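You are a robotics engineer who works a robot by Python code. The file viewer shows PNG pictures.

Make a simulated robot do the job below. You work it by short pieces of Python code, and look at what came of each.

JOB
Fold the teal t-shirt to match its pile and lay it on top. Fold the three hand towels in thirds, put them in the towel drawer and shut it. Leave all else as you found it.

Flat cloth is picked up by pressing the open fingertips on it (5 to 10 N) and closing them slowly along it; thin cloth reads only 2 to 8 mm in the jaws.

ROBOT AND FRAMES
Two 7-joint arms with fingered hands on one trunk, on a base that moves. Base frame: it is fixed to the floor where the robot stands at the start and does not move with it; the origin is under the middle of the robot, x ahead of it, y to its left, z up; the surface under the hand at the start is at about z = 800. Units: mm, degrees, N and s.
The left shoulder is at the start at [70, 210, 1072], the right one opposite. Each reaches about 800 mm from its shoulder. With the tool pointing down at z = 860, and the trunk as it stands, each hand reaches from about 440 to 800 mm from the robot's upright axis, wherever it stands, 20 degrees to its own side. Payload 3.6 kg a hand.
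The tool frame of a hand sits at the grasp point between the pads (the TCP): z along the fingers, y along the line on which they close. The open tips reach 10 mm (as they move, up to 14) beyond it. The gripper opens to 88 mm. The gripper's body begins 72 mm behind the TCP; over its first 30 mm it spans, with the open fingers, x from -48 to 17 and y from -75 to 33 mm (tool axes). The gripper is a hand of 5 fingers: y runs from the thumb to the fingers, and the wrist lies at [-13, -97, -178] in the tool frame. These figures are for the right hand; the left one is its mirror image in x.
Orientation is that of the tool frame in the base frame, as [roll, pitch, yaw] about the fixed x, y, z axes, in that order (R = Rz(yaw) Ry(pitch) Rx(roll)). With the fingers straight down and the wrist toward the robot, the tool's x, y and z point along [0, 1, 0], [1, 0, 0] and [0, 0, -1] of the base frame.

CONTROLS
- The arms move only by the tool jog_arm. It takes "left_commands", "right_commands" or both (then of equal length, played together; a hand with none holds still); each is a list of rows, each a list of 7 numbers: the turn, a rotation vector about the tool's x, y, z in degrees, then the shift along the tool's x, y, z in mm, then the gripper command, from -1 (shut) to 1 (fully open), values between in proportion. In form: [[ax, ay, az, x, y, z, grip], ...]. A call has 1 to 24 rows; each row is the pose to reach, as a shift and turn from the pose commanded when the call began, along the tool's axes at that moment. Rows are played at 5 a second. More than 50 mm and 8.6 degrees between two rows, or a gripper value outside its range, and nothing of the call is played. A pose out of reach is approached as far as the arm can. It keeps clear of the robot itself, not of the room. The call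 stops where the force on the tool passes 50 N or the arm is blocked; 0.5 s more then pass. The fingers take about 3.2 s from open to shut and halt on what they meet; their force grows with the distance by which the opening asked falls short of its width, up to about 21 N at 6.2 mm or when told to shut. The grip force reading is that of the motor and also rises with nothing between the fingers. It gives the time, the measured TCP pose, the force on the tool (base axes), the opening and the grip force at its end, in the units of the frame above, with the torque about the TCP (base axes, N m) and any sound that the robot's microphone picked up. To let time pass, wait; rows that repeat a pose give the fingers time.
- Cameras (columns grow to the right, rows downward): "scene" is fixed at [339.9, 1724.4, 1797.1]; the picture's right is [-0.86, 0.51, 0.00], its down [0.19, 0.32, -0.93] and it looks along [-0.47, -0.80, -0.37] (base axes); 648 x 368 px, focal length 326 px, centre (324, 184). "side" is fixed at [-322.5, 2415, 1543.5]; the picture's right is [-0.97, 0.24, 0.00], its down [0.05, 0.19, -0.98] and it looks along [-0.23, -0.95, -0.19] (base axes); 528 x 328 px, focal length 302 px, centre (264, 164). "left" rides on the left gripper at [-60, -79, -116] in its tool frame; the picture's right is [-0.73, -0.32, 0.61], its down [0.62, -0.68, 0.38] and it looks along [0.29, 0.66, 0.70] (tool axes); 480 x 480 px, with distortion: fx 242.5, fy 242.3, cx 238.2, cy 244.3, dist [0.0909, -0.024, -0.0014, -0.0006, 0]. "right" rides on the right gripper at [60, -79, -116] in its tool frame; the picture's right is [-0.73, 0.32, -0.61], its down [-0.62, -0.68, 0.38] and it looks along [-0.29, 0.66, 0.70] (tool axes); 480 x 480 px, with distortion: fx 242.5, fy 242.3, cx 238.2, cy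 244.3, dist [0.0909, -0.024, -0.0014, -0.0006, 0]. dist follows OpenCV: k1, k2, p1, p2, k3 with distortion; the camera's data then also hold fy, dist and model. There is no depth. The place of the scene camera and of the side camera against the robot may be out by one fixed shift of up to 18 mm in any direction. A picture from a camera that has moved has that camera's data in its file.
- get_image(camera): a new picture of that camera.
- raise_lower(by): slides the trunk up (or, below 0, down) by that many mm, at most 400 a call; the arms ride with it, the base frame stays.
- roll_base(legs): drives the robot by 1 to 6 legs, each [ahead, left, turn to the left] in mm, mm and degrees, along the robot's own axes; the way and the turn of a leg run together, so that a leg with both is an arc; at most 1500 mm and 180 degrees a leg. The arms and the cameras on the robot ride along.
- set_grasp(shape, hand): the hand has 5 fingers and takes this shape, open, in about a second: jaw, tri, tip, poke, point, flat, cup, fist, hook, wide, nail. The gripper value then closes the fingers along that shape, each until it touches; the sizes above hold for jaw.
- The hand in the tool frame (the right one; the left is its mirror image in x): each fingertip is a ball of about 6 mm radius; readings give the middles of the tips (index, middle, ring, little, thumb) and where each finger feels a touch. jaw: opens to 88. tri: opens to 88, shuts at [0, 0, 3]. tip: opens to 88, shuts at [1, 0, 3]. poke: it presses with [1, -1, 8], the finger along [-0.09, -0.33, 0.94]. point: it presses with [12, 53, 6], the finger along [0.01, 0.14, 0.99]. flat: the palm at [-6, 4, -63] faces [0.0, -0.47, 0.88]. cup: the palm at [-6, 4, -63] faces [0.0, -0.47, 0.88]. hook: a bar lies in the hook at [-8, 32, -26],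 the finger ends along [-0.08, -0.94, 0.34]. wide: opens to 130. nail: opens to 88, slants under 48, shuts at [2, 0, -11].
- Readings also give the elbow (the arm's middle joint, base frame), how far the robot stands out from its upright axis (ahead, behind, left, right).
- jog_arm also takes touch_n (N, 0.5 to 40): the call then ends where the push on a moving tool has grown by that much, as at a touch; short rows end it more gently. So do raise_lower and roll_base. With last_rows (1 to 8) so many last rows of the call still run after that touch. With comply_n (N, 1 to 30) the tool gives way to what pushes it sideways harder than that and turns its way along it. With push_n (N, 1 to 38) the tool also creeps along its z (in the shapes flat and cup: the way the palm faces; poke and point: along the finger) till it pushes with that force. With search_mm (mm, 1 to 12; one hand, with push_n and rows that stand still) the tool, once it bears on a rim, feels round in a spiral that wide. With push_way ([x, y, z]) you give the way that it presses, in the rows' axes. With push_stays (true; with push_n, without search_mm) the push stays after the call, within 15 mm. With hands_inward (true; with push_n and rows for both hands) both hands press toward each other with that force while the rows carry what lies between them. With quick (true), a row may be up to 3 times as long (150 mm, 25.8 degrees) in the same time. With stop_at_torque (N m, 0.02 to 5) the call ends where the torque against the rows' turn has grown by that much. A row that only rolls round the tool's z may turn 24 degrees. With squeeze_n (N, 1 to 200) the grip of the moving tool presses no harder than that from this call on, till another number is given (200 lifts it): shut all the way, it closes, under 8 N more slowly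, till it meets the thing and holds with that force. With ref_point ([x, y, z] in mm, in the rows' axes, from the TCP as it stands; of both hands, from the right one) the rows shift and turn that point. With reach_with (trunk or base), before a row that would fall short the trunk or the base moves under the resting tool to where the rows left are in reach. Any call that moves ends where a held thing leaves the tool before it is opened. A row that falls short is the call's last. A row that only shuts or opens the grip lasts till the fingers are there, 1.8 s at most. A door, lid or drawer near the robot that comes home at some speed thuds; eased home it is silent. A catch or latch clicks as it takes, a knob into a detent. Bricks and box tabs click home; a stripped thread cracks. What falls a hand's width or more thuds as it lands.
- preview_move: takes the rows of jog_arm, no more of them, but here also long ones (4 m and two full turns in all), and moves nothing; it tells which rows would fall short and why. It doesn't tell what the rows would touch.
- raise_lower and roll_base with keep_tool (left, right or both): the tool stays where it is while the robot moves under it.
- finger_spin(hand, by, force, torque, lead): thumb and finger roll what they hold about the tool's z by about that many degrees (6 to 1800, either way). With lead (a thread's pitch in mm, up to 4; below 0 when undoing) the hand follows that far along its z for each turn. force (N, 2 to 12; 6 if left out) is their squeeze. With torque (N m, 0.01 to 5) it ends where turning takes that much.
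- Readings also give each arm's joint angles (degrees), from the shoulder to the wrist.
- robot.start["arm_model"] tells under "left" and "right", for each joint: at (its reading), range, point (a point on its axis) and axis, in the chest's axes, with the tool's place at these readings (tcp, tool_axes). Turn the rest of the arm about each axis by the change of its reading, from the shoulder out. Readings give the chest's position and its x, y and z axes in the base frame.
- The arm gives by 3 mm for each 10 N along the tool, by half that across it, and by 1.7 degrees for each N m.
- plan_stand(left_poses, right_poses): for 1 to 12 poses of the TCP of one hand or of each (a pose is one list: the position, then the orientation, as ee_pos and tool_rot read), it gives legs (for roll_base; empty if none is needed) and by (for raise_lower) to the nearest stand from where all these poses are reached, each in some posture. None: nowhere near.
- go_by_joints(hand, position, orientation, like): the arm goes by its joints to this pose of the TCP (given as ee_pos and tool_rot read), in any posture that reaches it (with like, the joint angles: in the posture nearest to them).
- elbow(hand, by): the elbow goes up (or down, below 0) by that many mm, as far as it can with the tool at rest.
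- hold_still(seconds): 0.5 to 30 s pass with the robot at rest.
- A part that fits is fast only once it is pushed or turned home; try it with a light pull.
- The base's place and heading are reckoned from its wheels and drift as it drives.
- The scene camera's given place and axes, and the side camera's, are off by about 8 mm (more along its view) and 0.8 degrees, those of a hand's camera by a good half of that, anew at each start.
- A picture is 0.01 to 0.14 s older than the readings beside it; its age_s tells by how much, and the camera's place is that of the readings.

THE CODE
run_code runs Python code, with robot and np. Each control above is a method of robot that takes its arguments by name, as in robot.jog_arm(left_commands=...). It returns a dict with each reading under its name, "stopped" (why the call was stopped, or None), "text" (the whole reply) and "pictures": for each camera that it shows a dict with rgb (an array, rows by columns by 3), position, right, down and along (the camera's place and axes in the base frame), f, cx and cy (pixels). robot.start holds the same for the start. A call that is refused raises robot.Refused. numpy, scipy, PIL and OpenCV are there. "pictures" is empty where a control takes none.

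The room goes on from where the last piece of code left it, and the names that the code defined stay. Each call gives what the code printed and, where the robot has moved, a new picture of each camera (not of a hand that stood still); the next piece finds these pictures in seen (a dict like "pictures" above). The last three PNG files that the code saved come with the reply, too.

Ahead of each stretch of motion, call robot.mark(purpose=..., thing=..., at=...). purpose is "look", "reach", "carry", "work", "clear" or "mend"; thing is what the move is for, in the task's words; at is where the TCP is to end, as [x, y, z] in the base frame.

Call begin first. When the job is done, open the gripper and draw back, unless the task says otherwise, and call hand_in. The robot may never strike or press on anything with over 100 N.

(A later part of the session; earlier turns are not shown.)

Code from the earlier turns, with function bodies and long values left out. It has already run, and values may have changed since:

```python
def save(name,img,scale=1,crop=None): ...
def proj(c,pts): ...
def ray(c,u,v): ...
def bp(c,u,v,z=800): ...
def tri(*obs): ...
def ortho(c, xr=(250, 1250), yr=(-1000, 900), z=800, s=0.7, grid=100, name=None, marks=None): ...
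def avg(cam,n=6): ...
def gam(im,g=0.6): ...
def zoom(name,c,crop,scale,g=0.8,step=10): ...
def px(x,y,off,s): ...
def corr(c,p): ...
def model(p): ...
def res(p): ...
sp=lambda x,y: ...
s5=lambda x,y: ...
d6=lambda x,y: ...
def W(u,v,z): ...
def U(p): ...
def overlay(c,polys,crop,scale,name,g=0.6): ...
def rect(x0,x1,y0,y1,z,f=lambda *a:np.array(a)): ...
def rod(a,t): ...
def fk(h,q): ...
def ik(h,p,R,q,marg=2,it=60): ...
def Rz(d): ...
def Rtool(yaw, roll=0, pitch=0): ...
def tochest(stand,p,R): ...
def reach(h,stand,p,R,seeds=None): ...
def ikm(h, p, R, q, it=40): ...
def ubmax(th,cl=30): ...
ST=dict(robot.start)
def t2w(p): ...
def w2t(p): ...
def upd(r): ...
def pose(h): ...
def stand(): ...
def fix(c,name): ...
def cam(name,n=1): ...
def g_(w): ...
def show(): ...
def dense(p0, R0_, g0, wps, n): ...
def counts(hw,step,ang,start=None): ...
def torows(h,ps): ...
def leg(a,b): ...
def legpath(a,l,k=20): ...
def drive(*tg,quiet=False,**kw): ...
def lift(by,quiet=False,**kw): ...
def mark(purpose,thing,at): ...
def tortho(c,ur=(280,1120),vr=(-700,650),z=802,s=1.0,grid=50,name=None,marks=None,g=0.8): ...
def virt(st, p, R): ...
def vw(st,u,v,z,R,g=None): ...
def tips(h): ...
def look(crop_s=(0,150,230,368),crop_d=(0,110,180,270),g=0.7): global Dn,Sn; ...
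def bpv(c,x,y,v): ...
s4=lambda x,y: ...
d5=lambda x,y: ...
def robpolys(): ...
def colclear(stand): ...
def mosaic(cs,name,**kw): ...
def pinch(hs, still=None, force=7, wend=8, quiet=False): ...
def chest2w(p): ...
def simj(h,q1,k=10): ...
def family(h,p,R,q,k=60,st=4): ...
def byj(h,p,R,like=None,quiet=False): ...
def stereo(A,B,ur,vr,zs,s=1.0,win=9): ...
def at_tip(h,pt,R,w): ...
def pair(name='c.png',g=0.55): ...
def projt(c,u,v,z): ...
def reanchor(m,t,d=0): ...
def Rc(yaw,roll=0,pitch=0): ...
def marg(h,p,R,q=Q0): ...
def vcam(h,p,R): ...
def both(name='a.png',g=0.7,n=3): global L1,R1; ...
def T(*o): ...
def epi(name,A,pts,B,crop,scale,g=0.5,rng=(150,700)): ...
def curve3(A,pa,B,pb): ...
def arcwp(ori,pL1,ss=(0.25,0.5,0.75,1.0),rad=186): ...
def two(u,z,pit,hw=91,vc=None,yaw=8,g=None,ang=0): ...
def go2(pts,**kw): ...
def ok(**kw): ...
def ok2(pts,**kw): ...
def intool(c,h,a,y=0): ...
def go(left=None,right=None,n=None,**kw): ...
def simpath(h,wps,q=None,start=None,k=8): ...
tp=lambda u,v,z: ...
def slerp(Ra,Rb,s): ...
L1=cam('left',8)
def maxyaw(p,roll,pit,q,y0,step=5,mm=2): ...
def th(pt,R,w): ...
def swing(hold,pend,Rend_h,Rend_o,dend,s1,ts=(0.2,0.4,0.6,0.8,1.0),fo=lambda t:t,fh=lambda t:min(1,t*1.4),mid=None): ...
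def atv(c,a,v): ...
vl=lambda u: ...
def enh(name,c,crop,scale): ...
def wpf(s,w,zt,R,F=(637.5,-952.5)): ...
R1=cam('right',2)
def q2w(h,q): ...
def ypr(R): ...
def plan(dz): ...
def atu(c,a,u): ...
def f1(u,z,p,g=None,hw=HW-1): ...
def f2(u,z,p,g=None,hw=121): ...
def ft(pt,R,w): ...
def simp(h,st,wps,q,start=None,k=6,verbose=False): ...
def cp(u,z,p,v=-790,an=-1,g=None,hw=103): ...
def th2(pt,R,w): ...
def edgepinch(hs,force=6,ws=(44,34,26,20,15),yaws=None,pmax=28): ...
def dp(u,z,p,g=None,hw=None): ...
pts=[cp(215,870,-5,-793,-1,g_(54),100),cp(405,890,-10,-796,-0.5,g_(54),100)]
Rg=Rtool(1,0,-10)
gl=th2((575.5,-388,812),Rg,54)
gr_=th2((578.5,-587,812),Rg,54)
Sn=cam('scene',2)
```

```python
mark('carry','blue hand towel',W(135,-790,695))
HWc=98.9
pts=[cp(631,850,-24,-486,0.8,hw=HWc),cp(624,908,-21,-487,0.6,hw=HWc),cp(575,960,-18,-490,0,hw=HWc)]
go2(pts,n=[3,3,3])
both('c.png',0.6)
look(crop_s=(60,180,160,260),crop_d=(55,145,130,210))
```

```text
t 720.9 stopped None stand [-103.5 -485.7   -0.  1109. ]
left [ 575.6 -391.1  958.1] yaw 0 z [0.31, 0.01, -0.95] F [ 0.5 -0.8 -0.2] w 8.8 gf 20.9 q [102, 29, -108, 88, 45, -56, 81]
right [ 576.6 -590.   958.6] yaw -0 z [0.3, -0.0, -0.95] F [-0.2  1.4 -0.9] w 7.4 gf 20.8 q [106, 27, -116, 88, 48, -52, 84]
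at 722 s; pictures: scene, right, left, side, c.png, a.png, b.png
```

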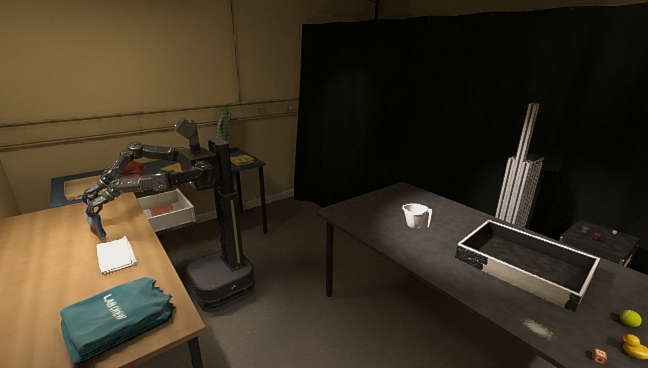

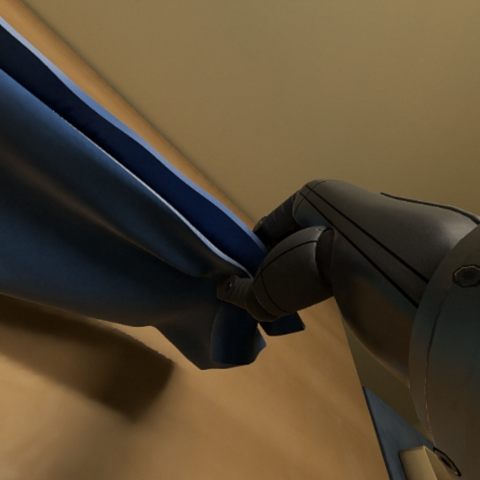

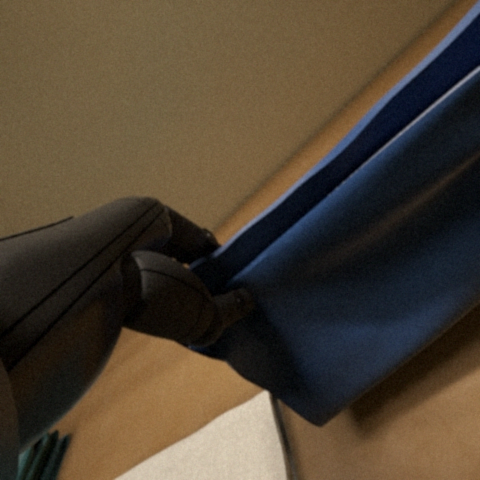

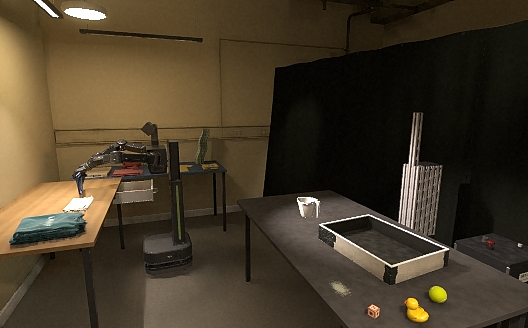

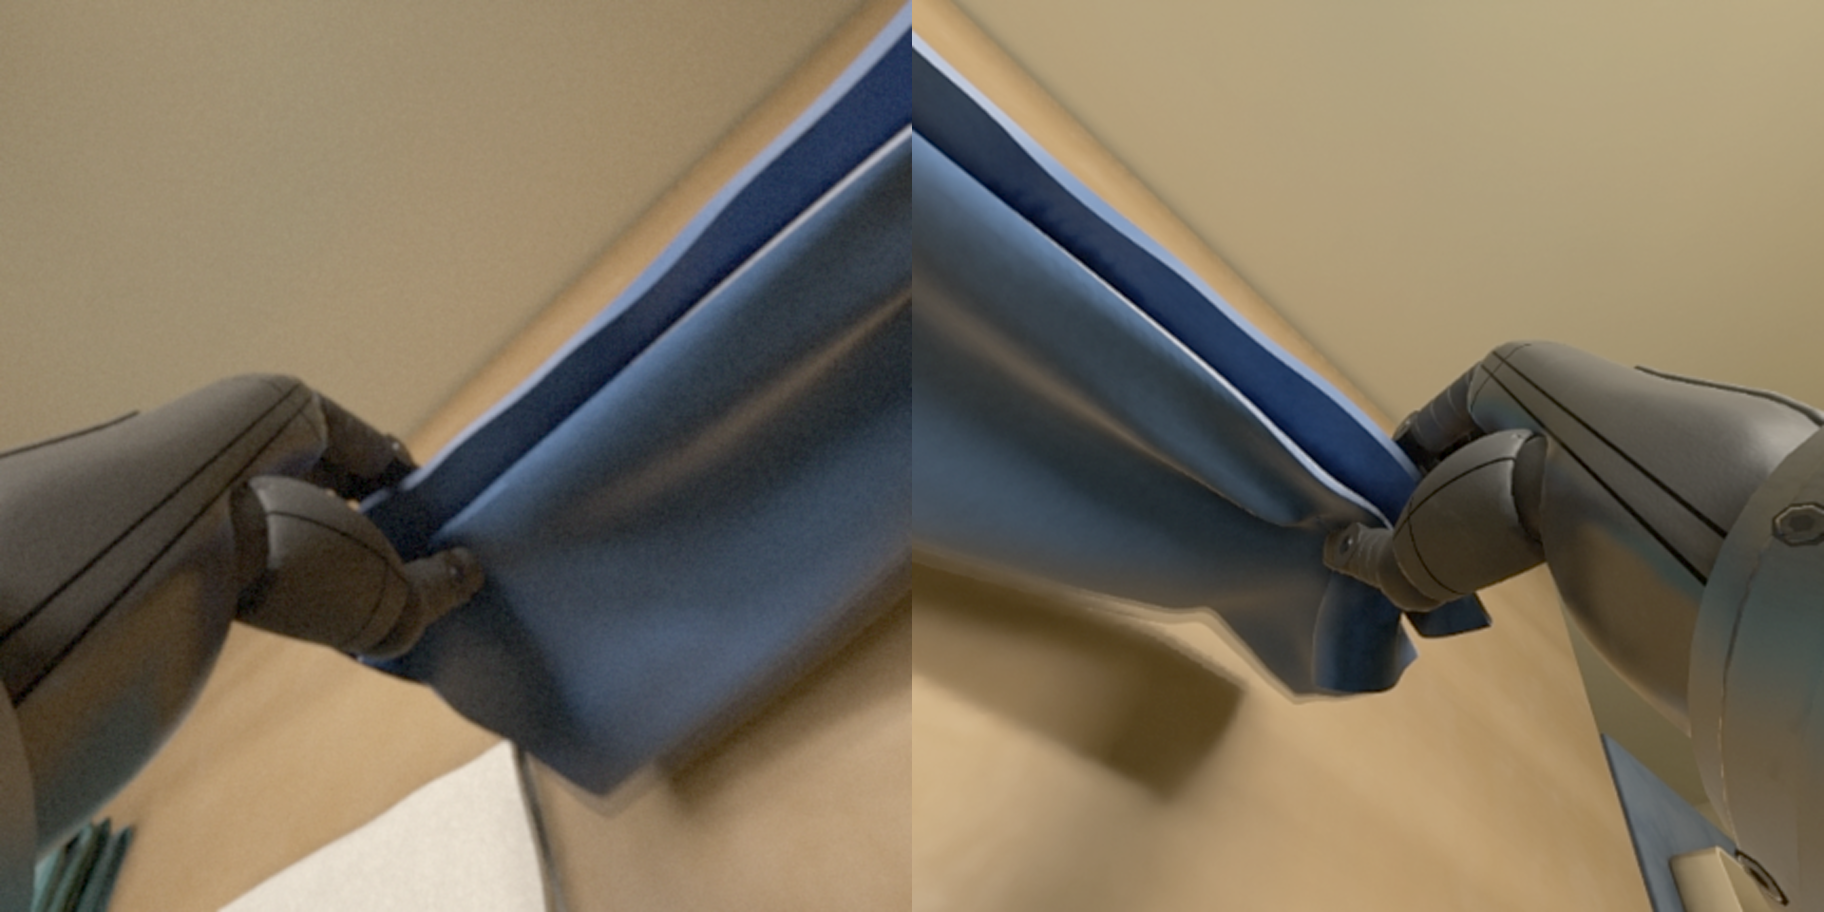

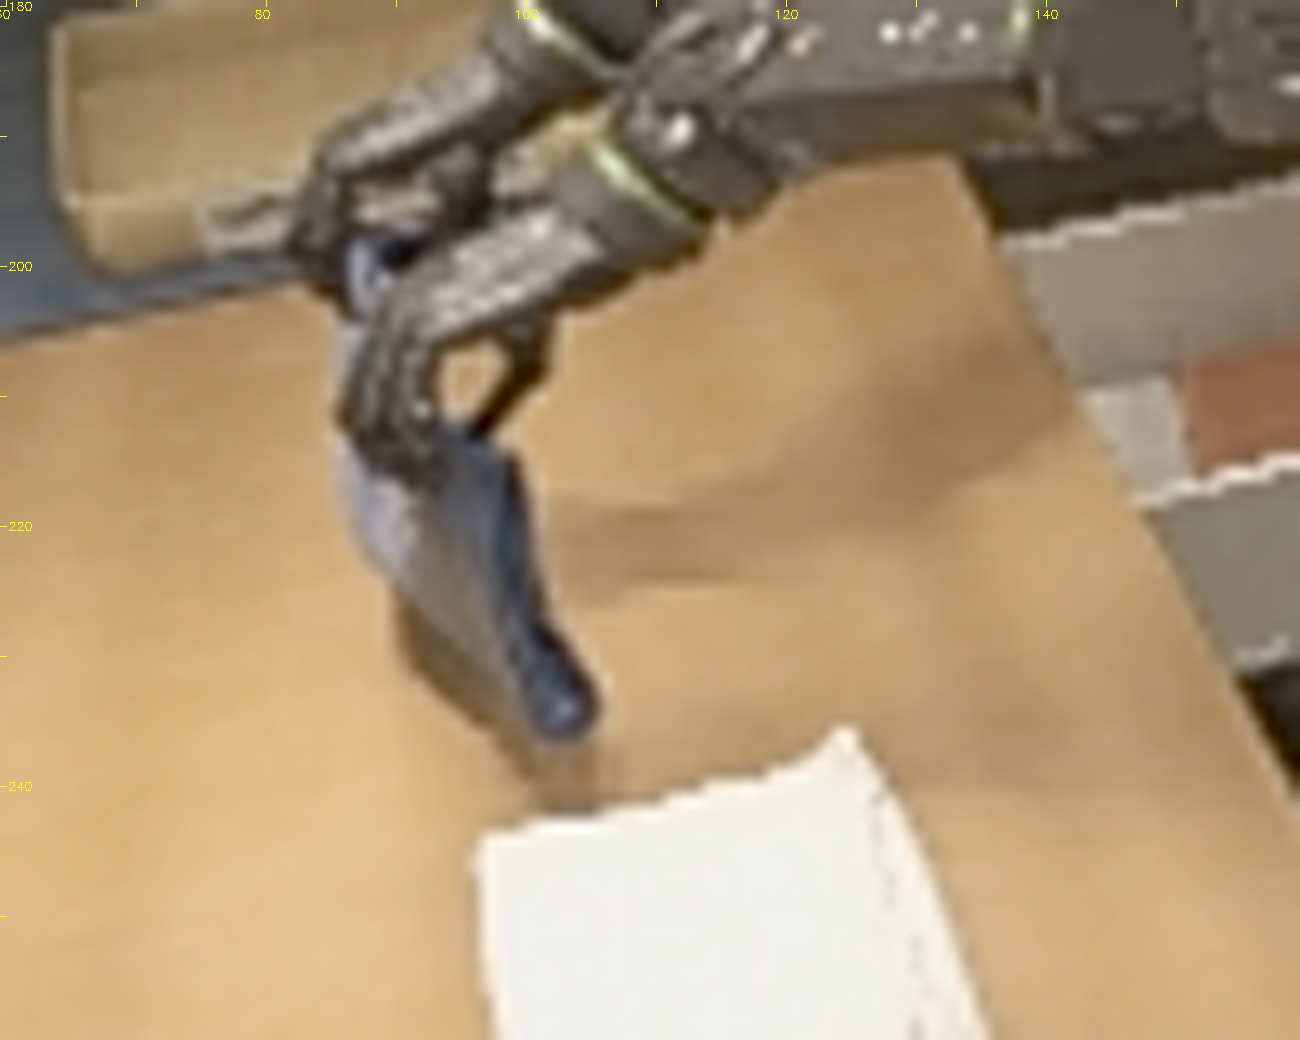

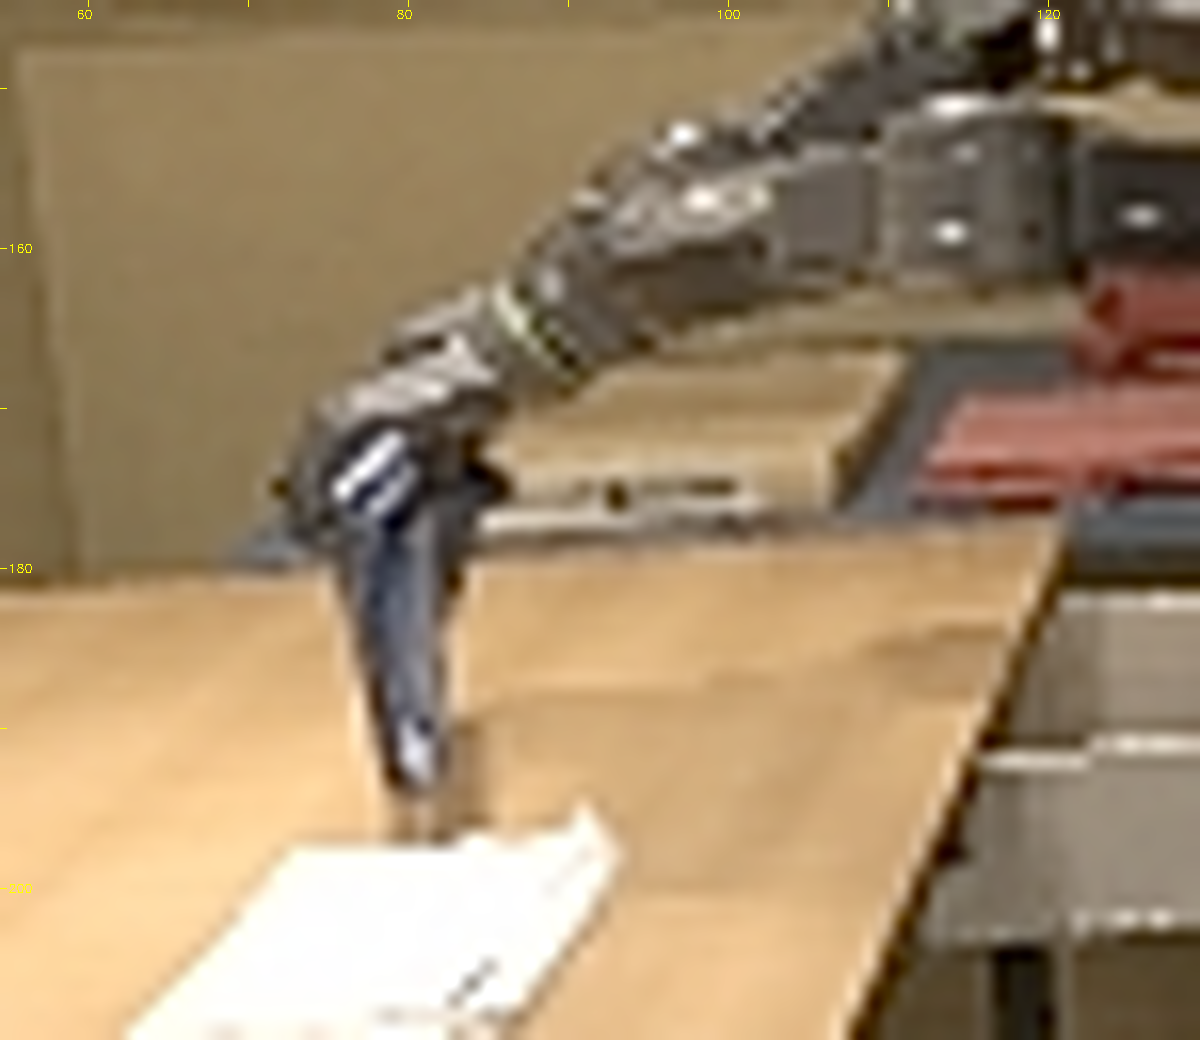

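```python
drive((-315,-792,-1.0),quiet=True);print(ST['stopped'],stand())
vd=-794
def dp(u,z,p,g=None,hw=None,an=-3): return cp(u,z,p,vd+(256-u)*0.03,an,g,hw or HWc)
pts=[dp(252,950,-20,an=-2),dp(238,880,-21),dp(238,825,-22)]
print(ok2(pts))
go2(pts,n=[4,3,3])
both('c.png',0.55)
look(crop_s=(110,160,230,240),crop_d=(95,145,175,210))
```

```text
None [-318.7 -791.9   -1.  1109.1]
True
t 728.4 stopped None stand [-318.7 -791.9   -1.  1107.8]
left [ 244.4 -694.8  824.5] yaw -3 z [0.37, -0.02, -0.93] F [ 0.9 -0.1  0.5] w 8.6 gf 21.2 q [88, 38, -117, 114, 10, -67, 106]
right [ 233.1 -891.6  825. ] yaw -3 z [0.37, -0.02, -0.93] F [-0.4  0.  -0.2] w 7.3 gf 21.0 q [93, 30, -124, 113, 16, -73, 116]
at 731 s; pictures: scene, right, left, side, c.png, a.png, b.png
```

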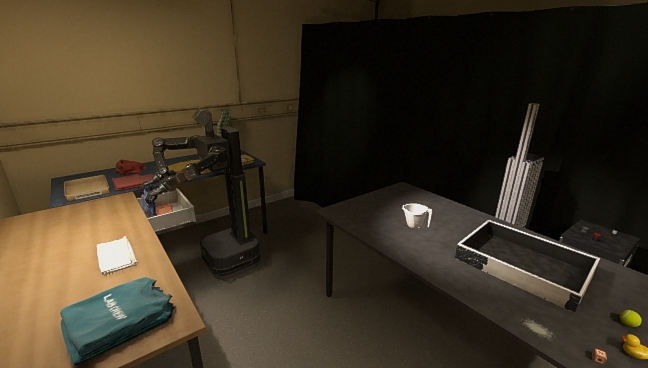

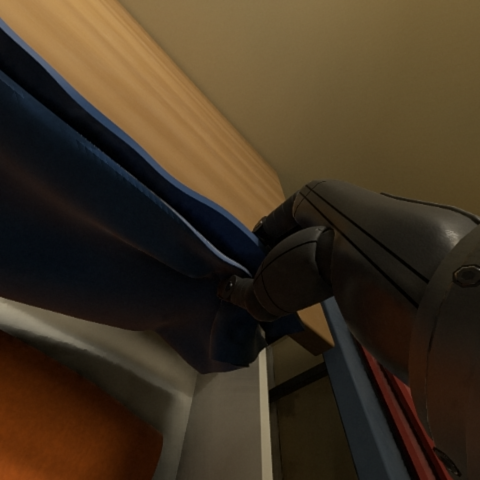

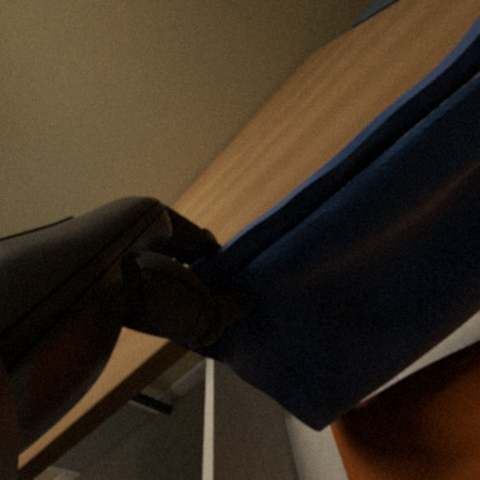

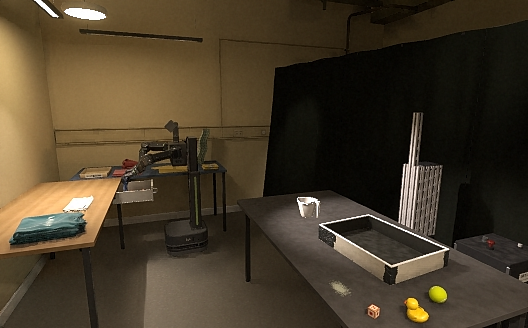

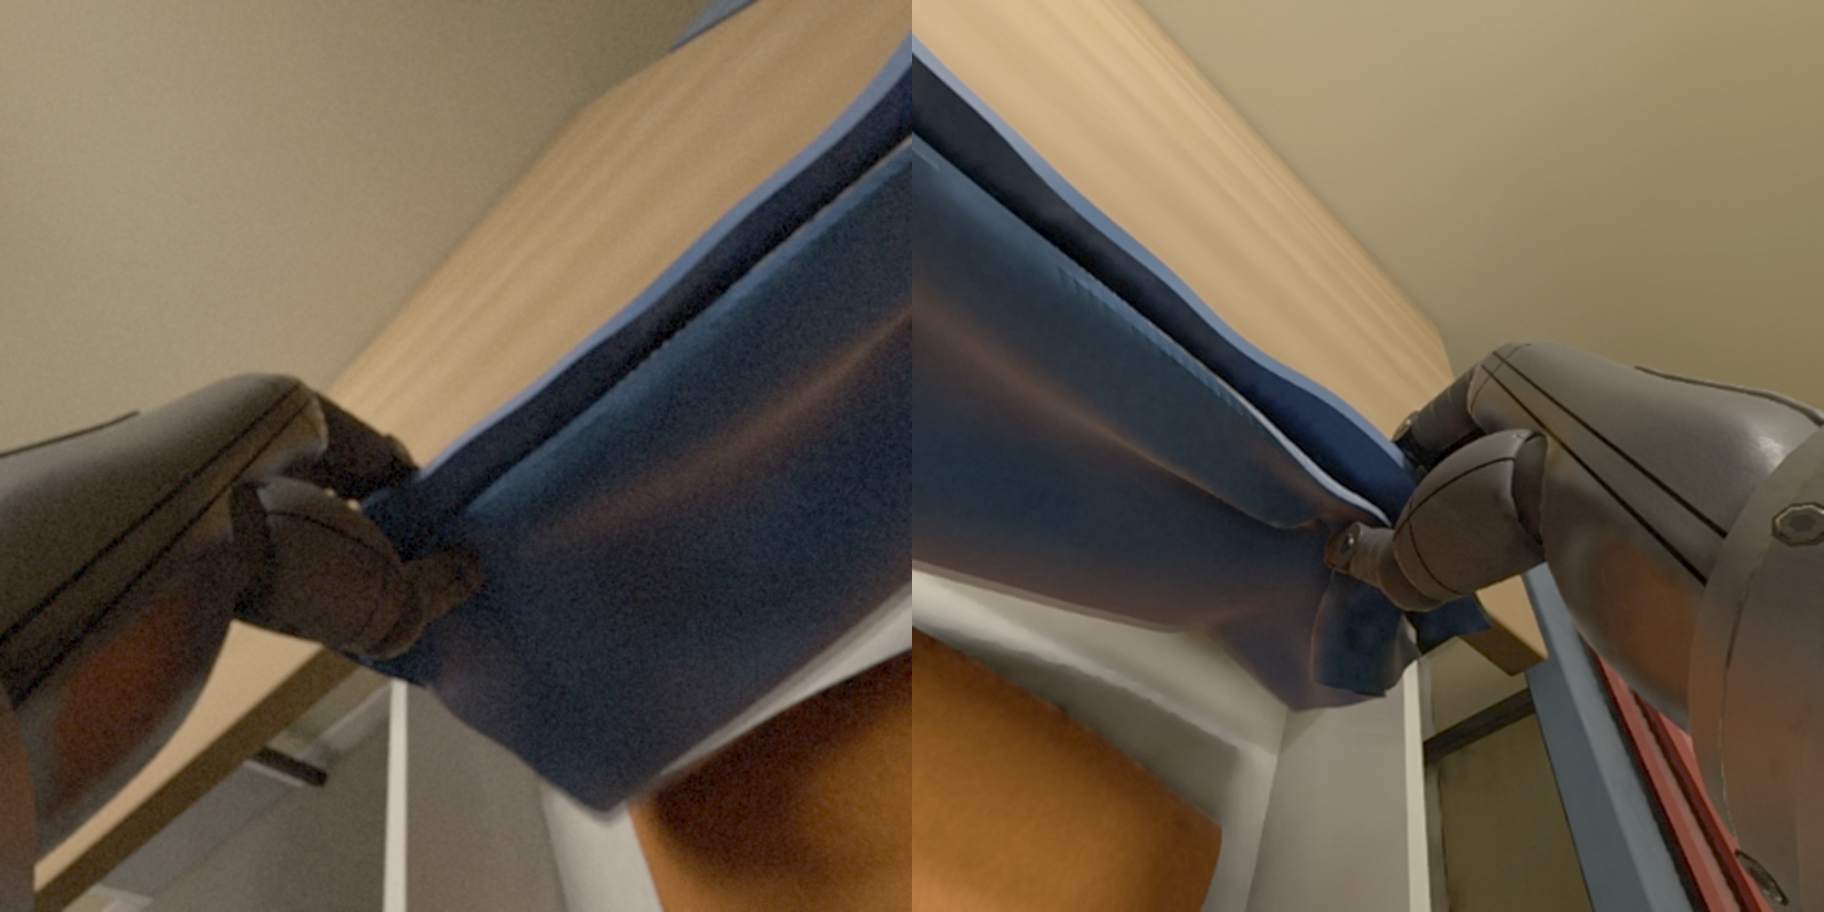

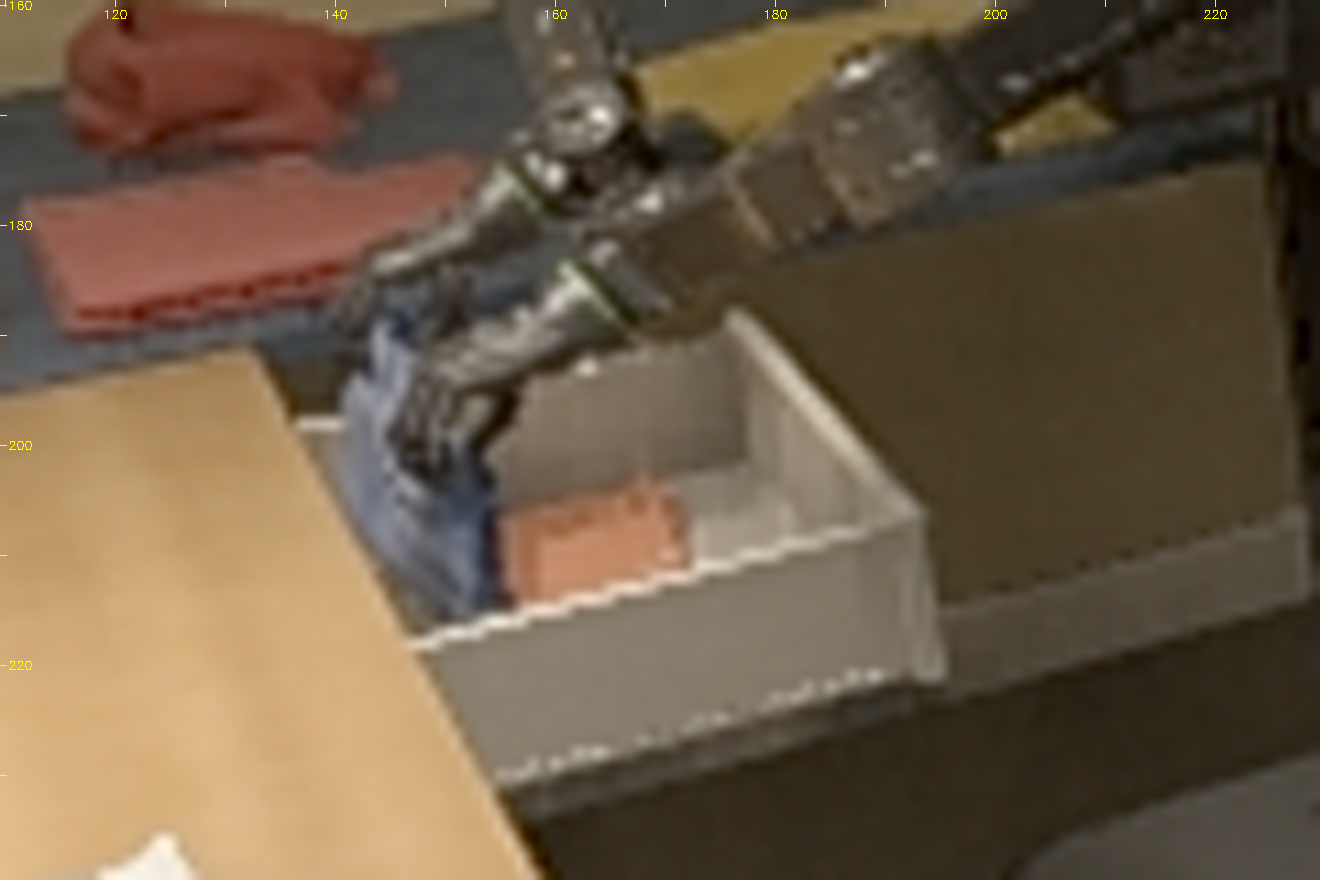

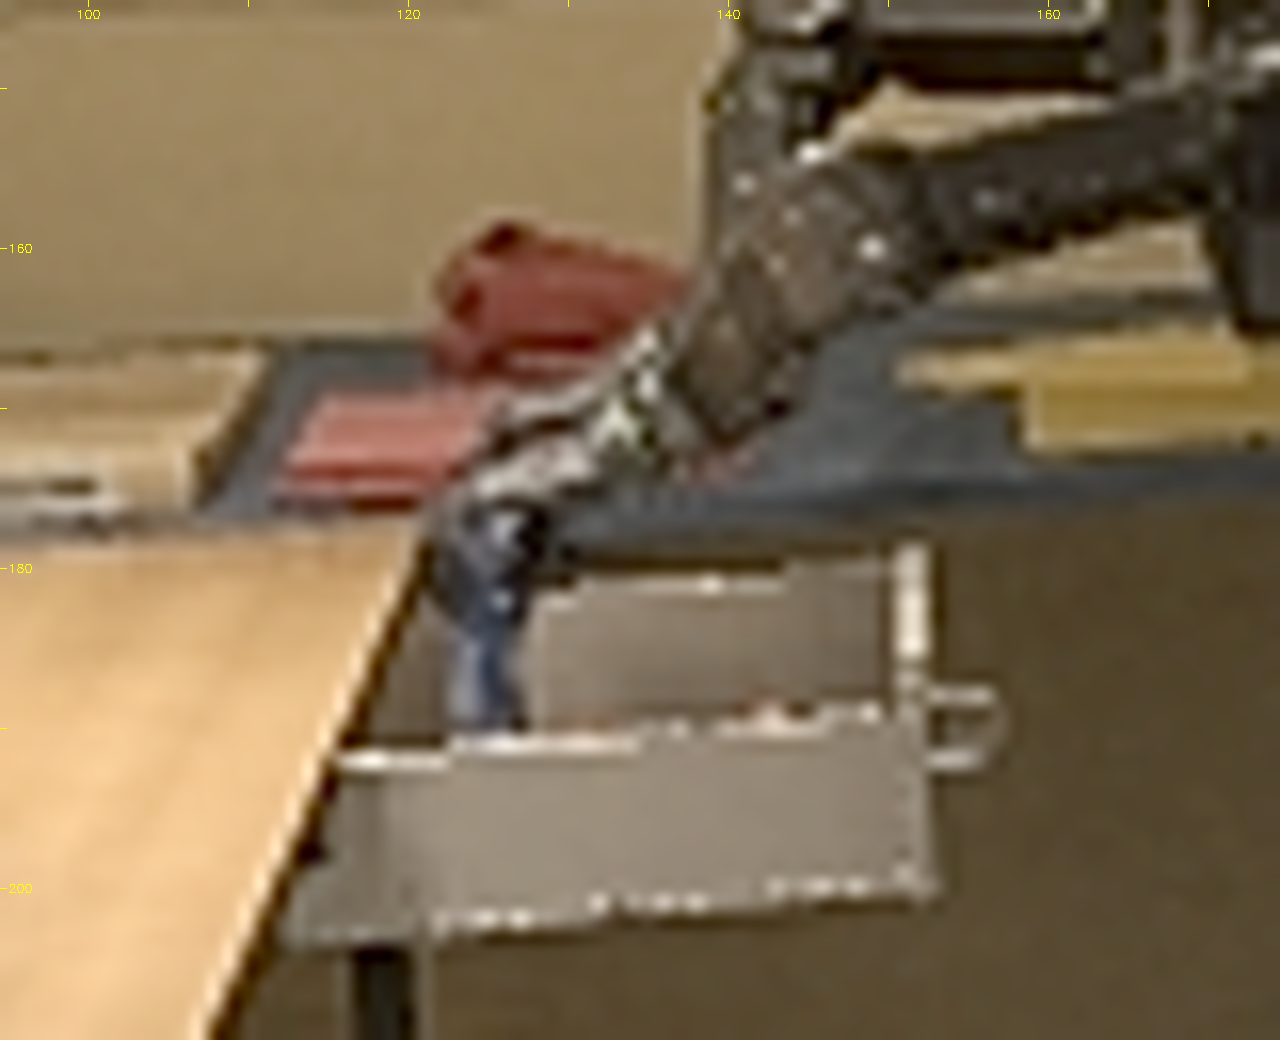

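```python
print('orange far',[U(bp(L1,*p,668)).round().tolist()[:2] for p in[(330,424),(400,378),(479,342),(348,479)]],[U(bp(R1,*p,668)).round().tolist()[:2] for p in[(0,330),(80,377),(162,434)]])
print('L corner',[atv(L1,(319,431),v).tolist() for v in(-640,-646,-652)],'R corner',[atv(R1,(203,373),v).tolist() for v in(-935,-943,-950)])
print('bottom L',[atu(L1,(479,311),u).tolist() for u in(230,245,260)],'R',[atu(R1,(0,296),u).tolist() for u in(230,245,260)],[atu(R1,(140,331),u).tolist() for u in(245,260,275)])
print('table edge',U(bp(L1,20,465,800)),U(bp(L1,168,343,800)),U(bp(R1,333,345,800)))
print('walls',[U(bp(L1,*p,756)).round().tolist()[:2] for p in[(214,362),(213,479)]],[U(bp(R1,*p,756)).round().tolist()[:2] for p in[(259,360),(262,479)]])
```

```text
orange far [[241.0, -653.0], [244.0, -724.0], [239.0, -783.0], [207.0, -649.0]] [[241.0, -805.0], [233.0, -871.0], [218.0, -955.0]]
L corner [[242.0, -640.0, 666.0], [235.0, -646.0, 679.0], [229.0, -652.0, 692.0]] R corner [[229.0, -935.0, 746.0], [237.0, -943.0, 734.0], [244.0, -950.0, 724.0]]
bottom L [[230.0, -790.0, 716.0], [245.0, -796.0, 688.0], [260.0, -802.0, 661.0]] R [[230.0, -797.0, 722.0], [245.0, -792.0, 698.0], [260.0, -788.0, 674.0]] [[245.0, -880.0, 731.0], [260.0, -886.0, 711.0], [275.0, -892.0, 691.0]]
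table edge [ 309.9 -326.6  800. ] [ 297.4 -587.4  800. ] [  291.4 -1059.3   800. ]
walls [[288.0, -603.0], [207.0, -599.0]] [[260.0, -989.0], [179.0, -986.0]]
at 731 s; pictures: none, as the robot has not moved
```

```python
vd=-797
pts=[dp(232,797,-22),dp(206,784,-18),dp(170,754,-12),dp(138,721,-7),dp(124,700,-5)]
print(ok2(pts))
go2(pts,n=[2,2,2,2,3])
both('c.png',0.5)
look(crop_s=(110,160,230,240),crop_d=(95,145,175,210))
```

```text
True
t 733.9 stopped None stand [-318.7 -791.9   -1.  1108.8]
left [ 129.1 -693.6  699.7] yaw -3 z [0.09, -0.0, -1.0] F [ 0.4 -1.1  0. ] w 7.5 gf 20.8 q [74, 36, -122, 116, 11, -69, 110]
right [ 118.9 -891.9  699.8] yaw -3 z [0.09, -0.0, -1.0] F [0.9 0.7 0.3] w 6.7 gf 21.3 q [80, 28, -129, 116, 15, -73, 121]
at 734 s; pictures: scene, right, left, side, c.png, a.png, b.png
```

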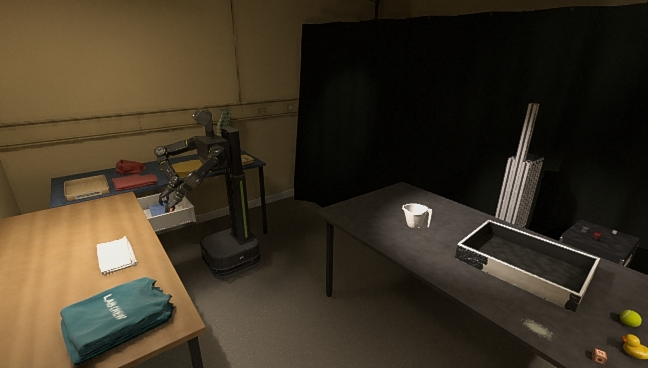

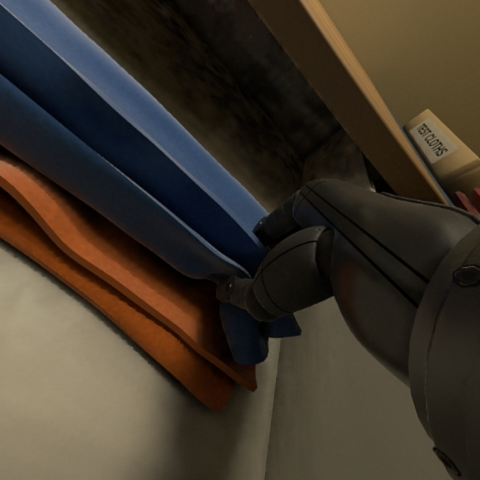

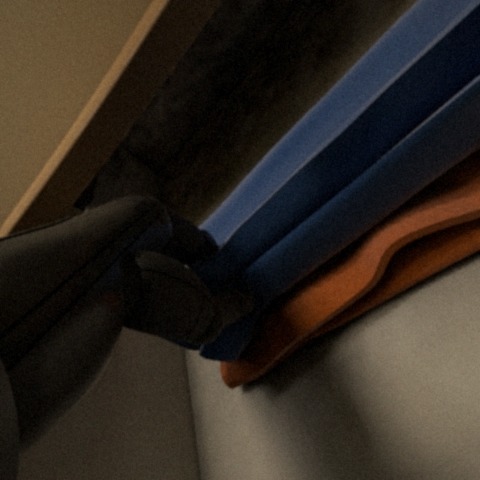

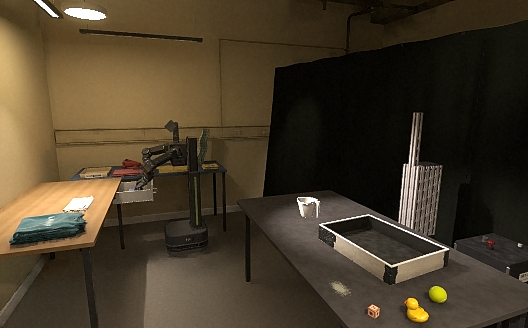

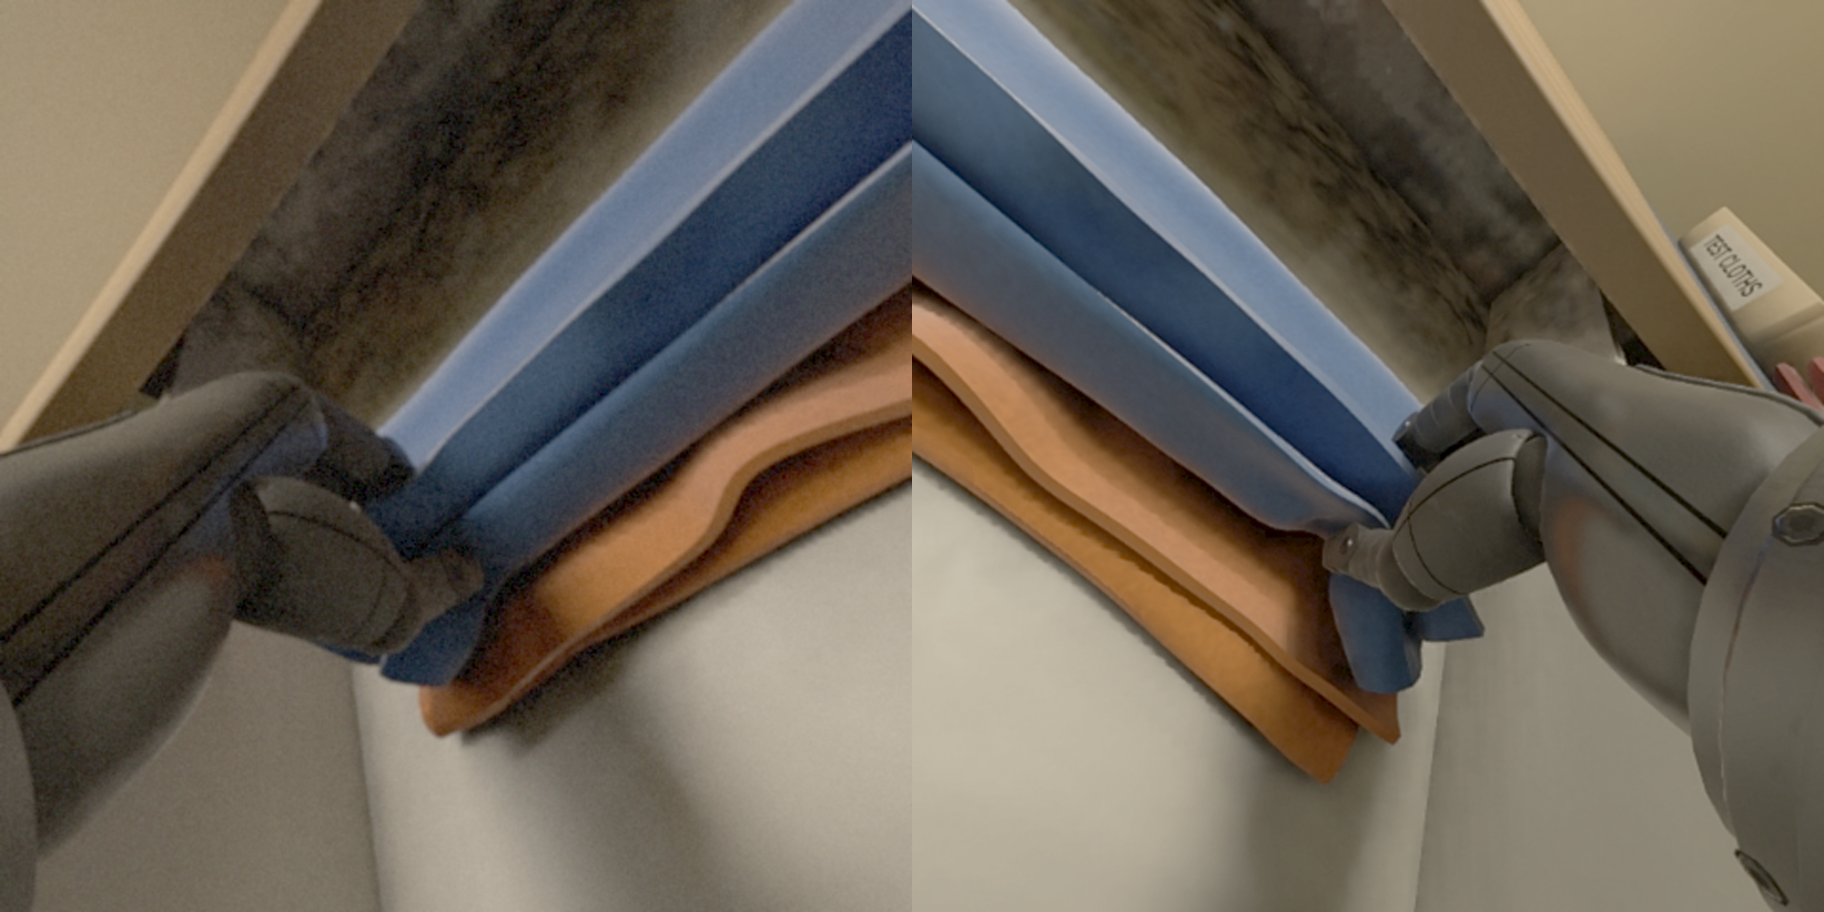

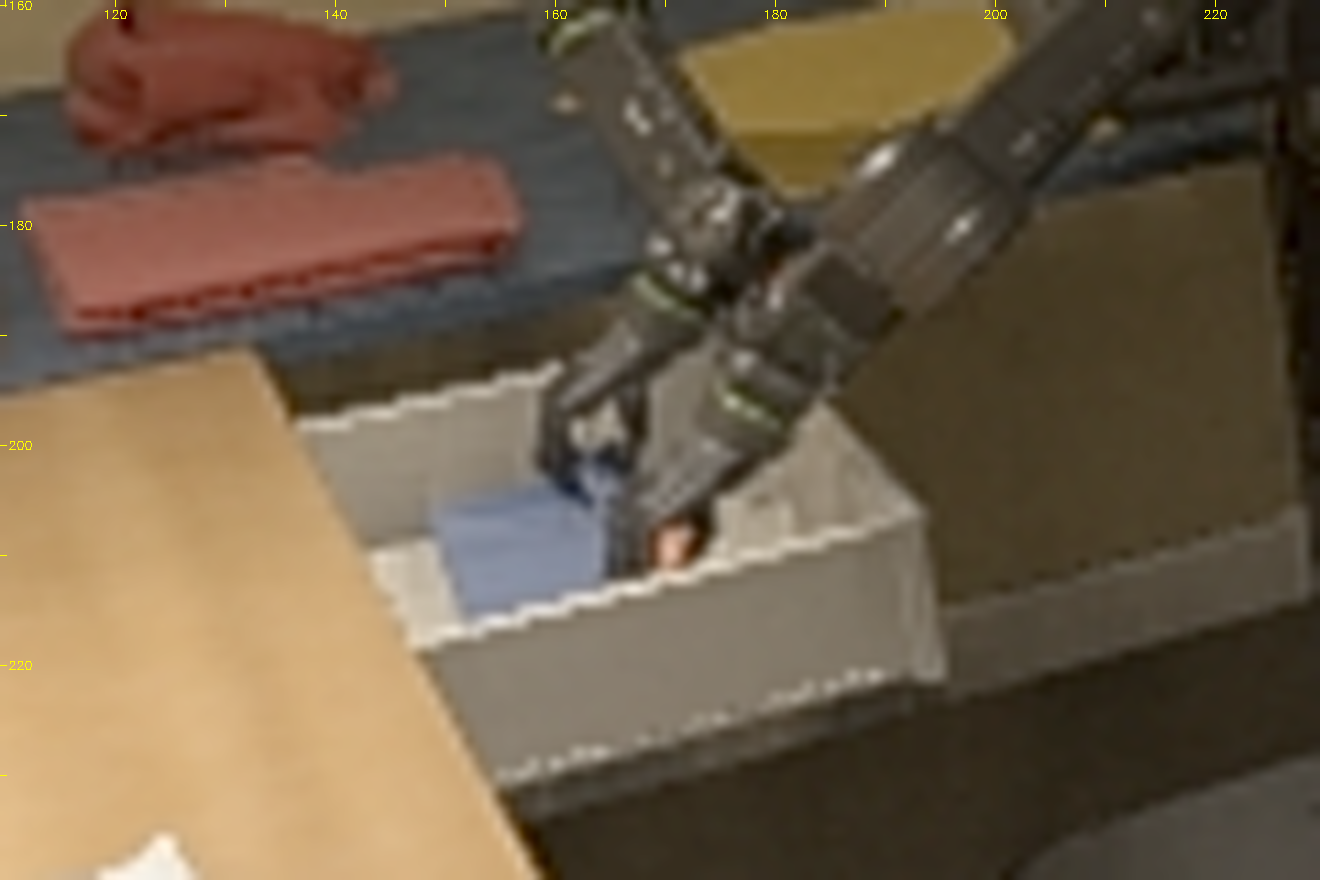

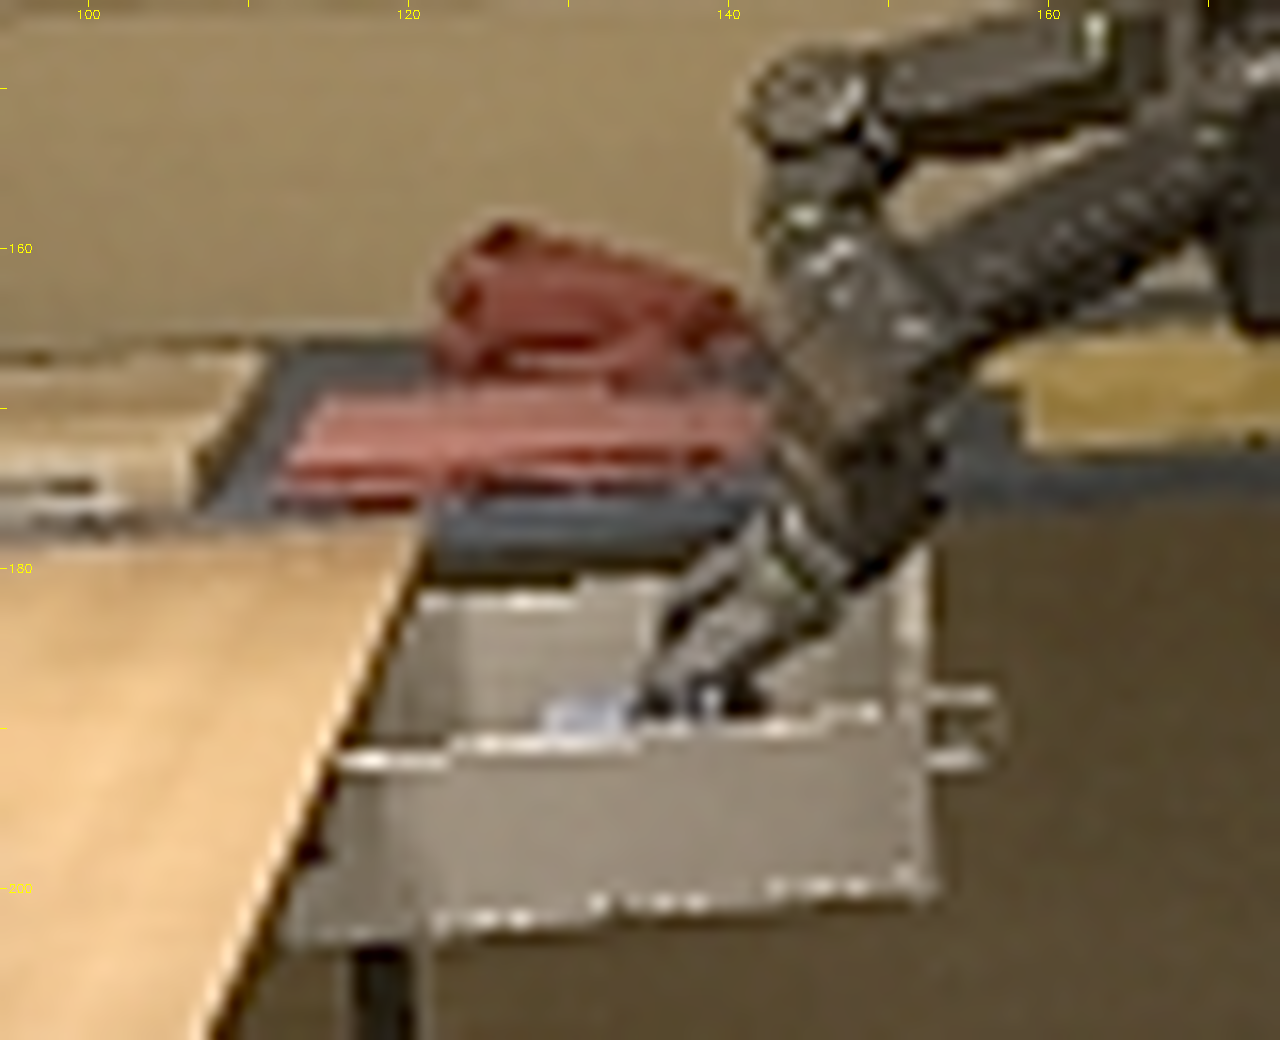

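```python
rel=[dp(116,703,-1,g_(32)),dp(101,705,4,g_(40)),dp(84,706,9,g_(38)),dp(82,718,10,g_(38)),dp(96,782,6,g_(44)),dp(135,830,0,g_(50))]
print(ok2(rel))
mark('clear','blue hand towel',W(135,-793,830))
go2(rel,n=[5,2,2,1,2,2])
both('c.png',0.55)
look(crop_s=(110,160,230,240),crop_d=(95,145,175,210))
```

```text
True
t 737.7 stopped None stand [-318.7 -791.9   -1.  1109.2]
left [ 140.3 -694.3  830.3] yaw -3 z [-0.0, 0.0, -1.0] F [-0.6 -0.  -0.1] w 49.4 gf 0.0 q [94, 41, -115, 127, 39, -72, 99]
right [ 129.9 -892.4  829.7] yaw -3 z [-0.0, -0.0, -1.0] F [-0.4  0.   0.1] w 49.8 gf 0.1 q [99, 34, -121, 127, 41, -73, 109]
at 738 s; pictures: scene, right, left, side, c.png, a.png, b.png
```

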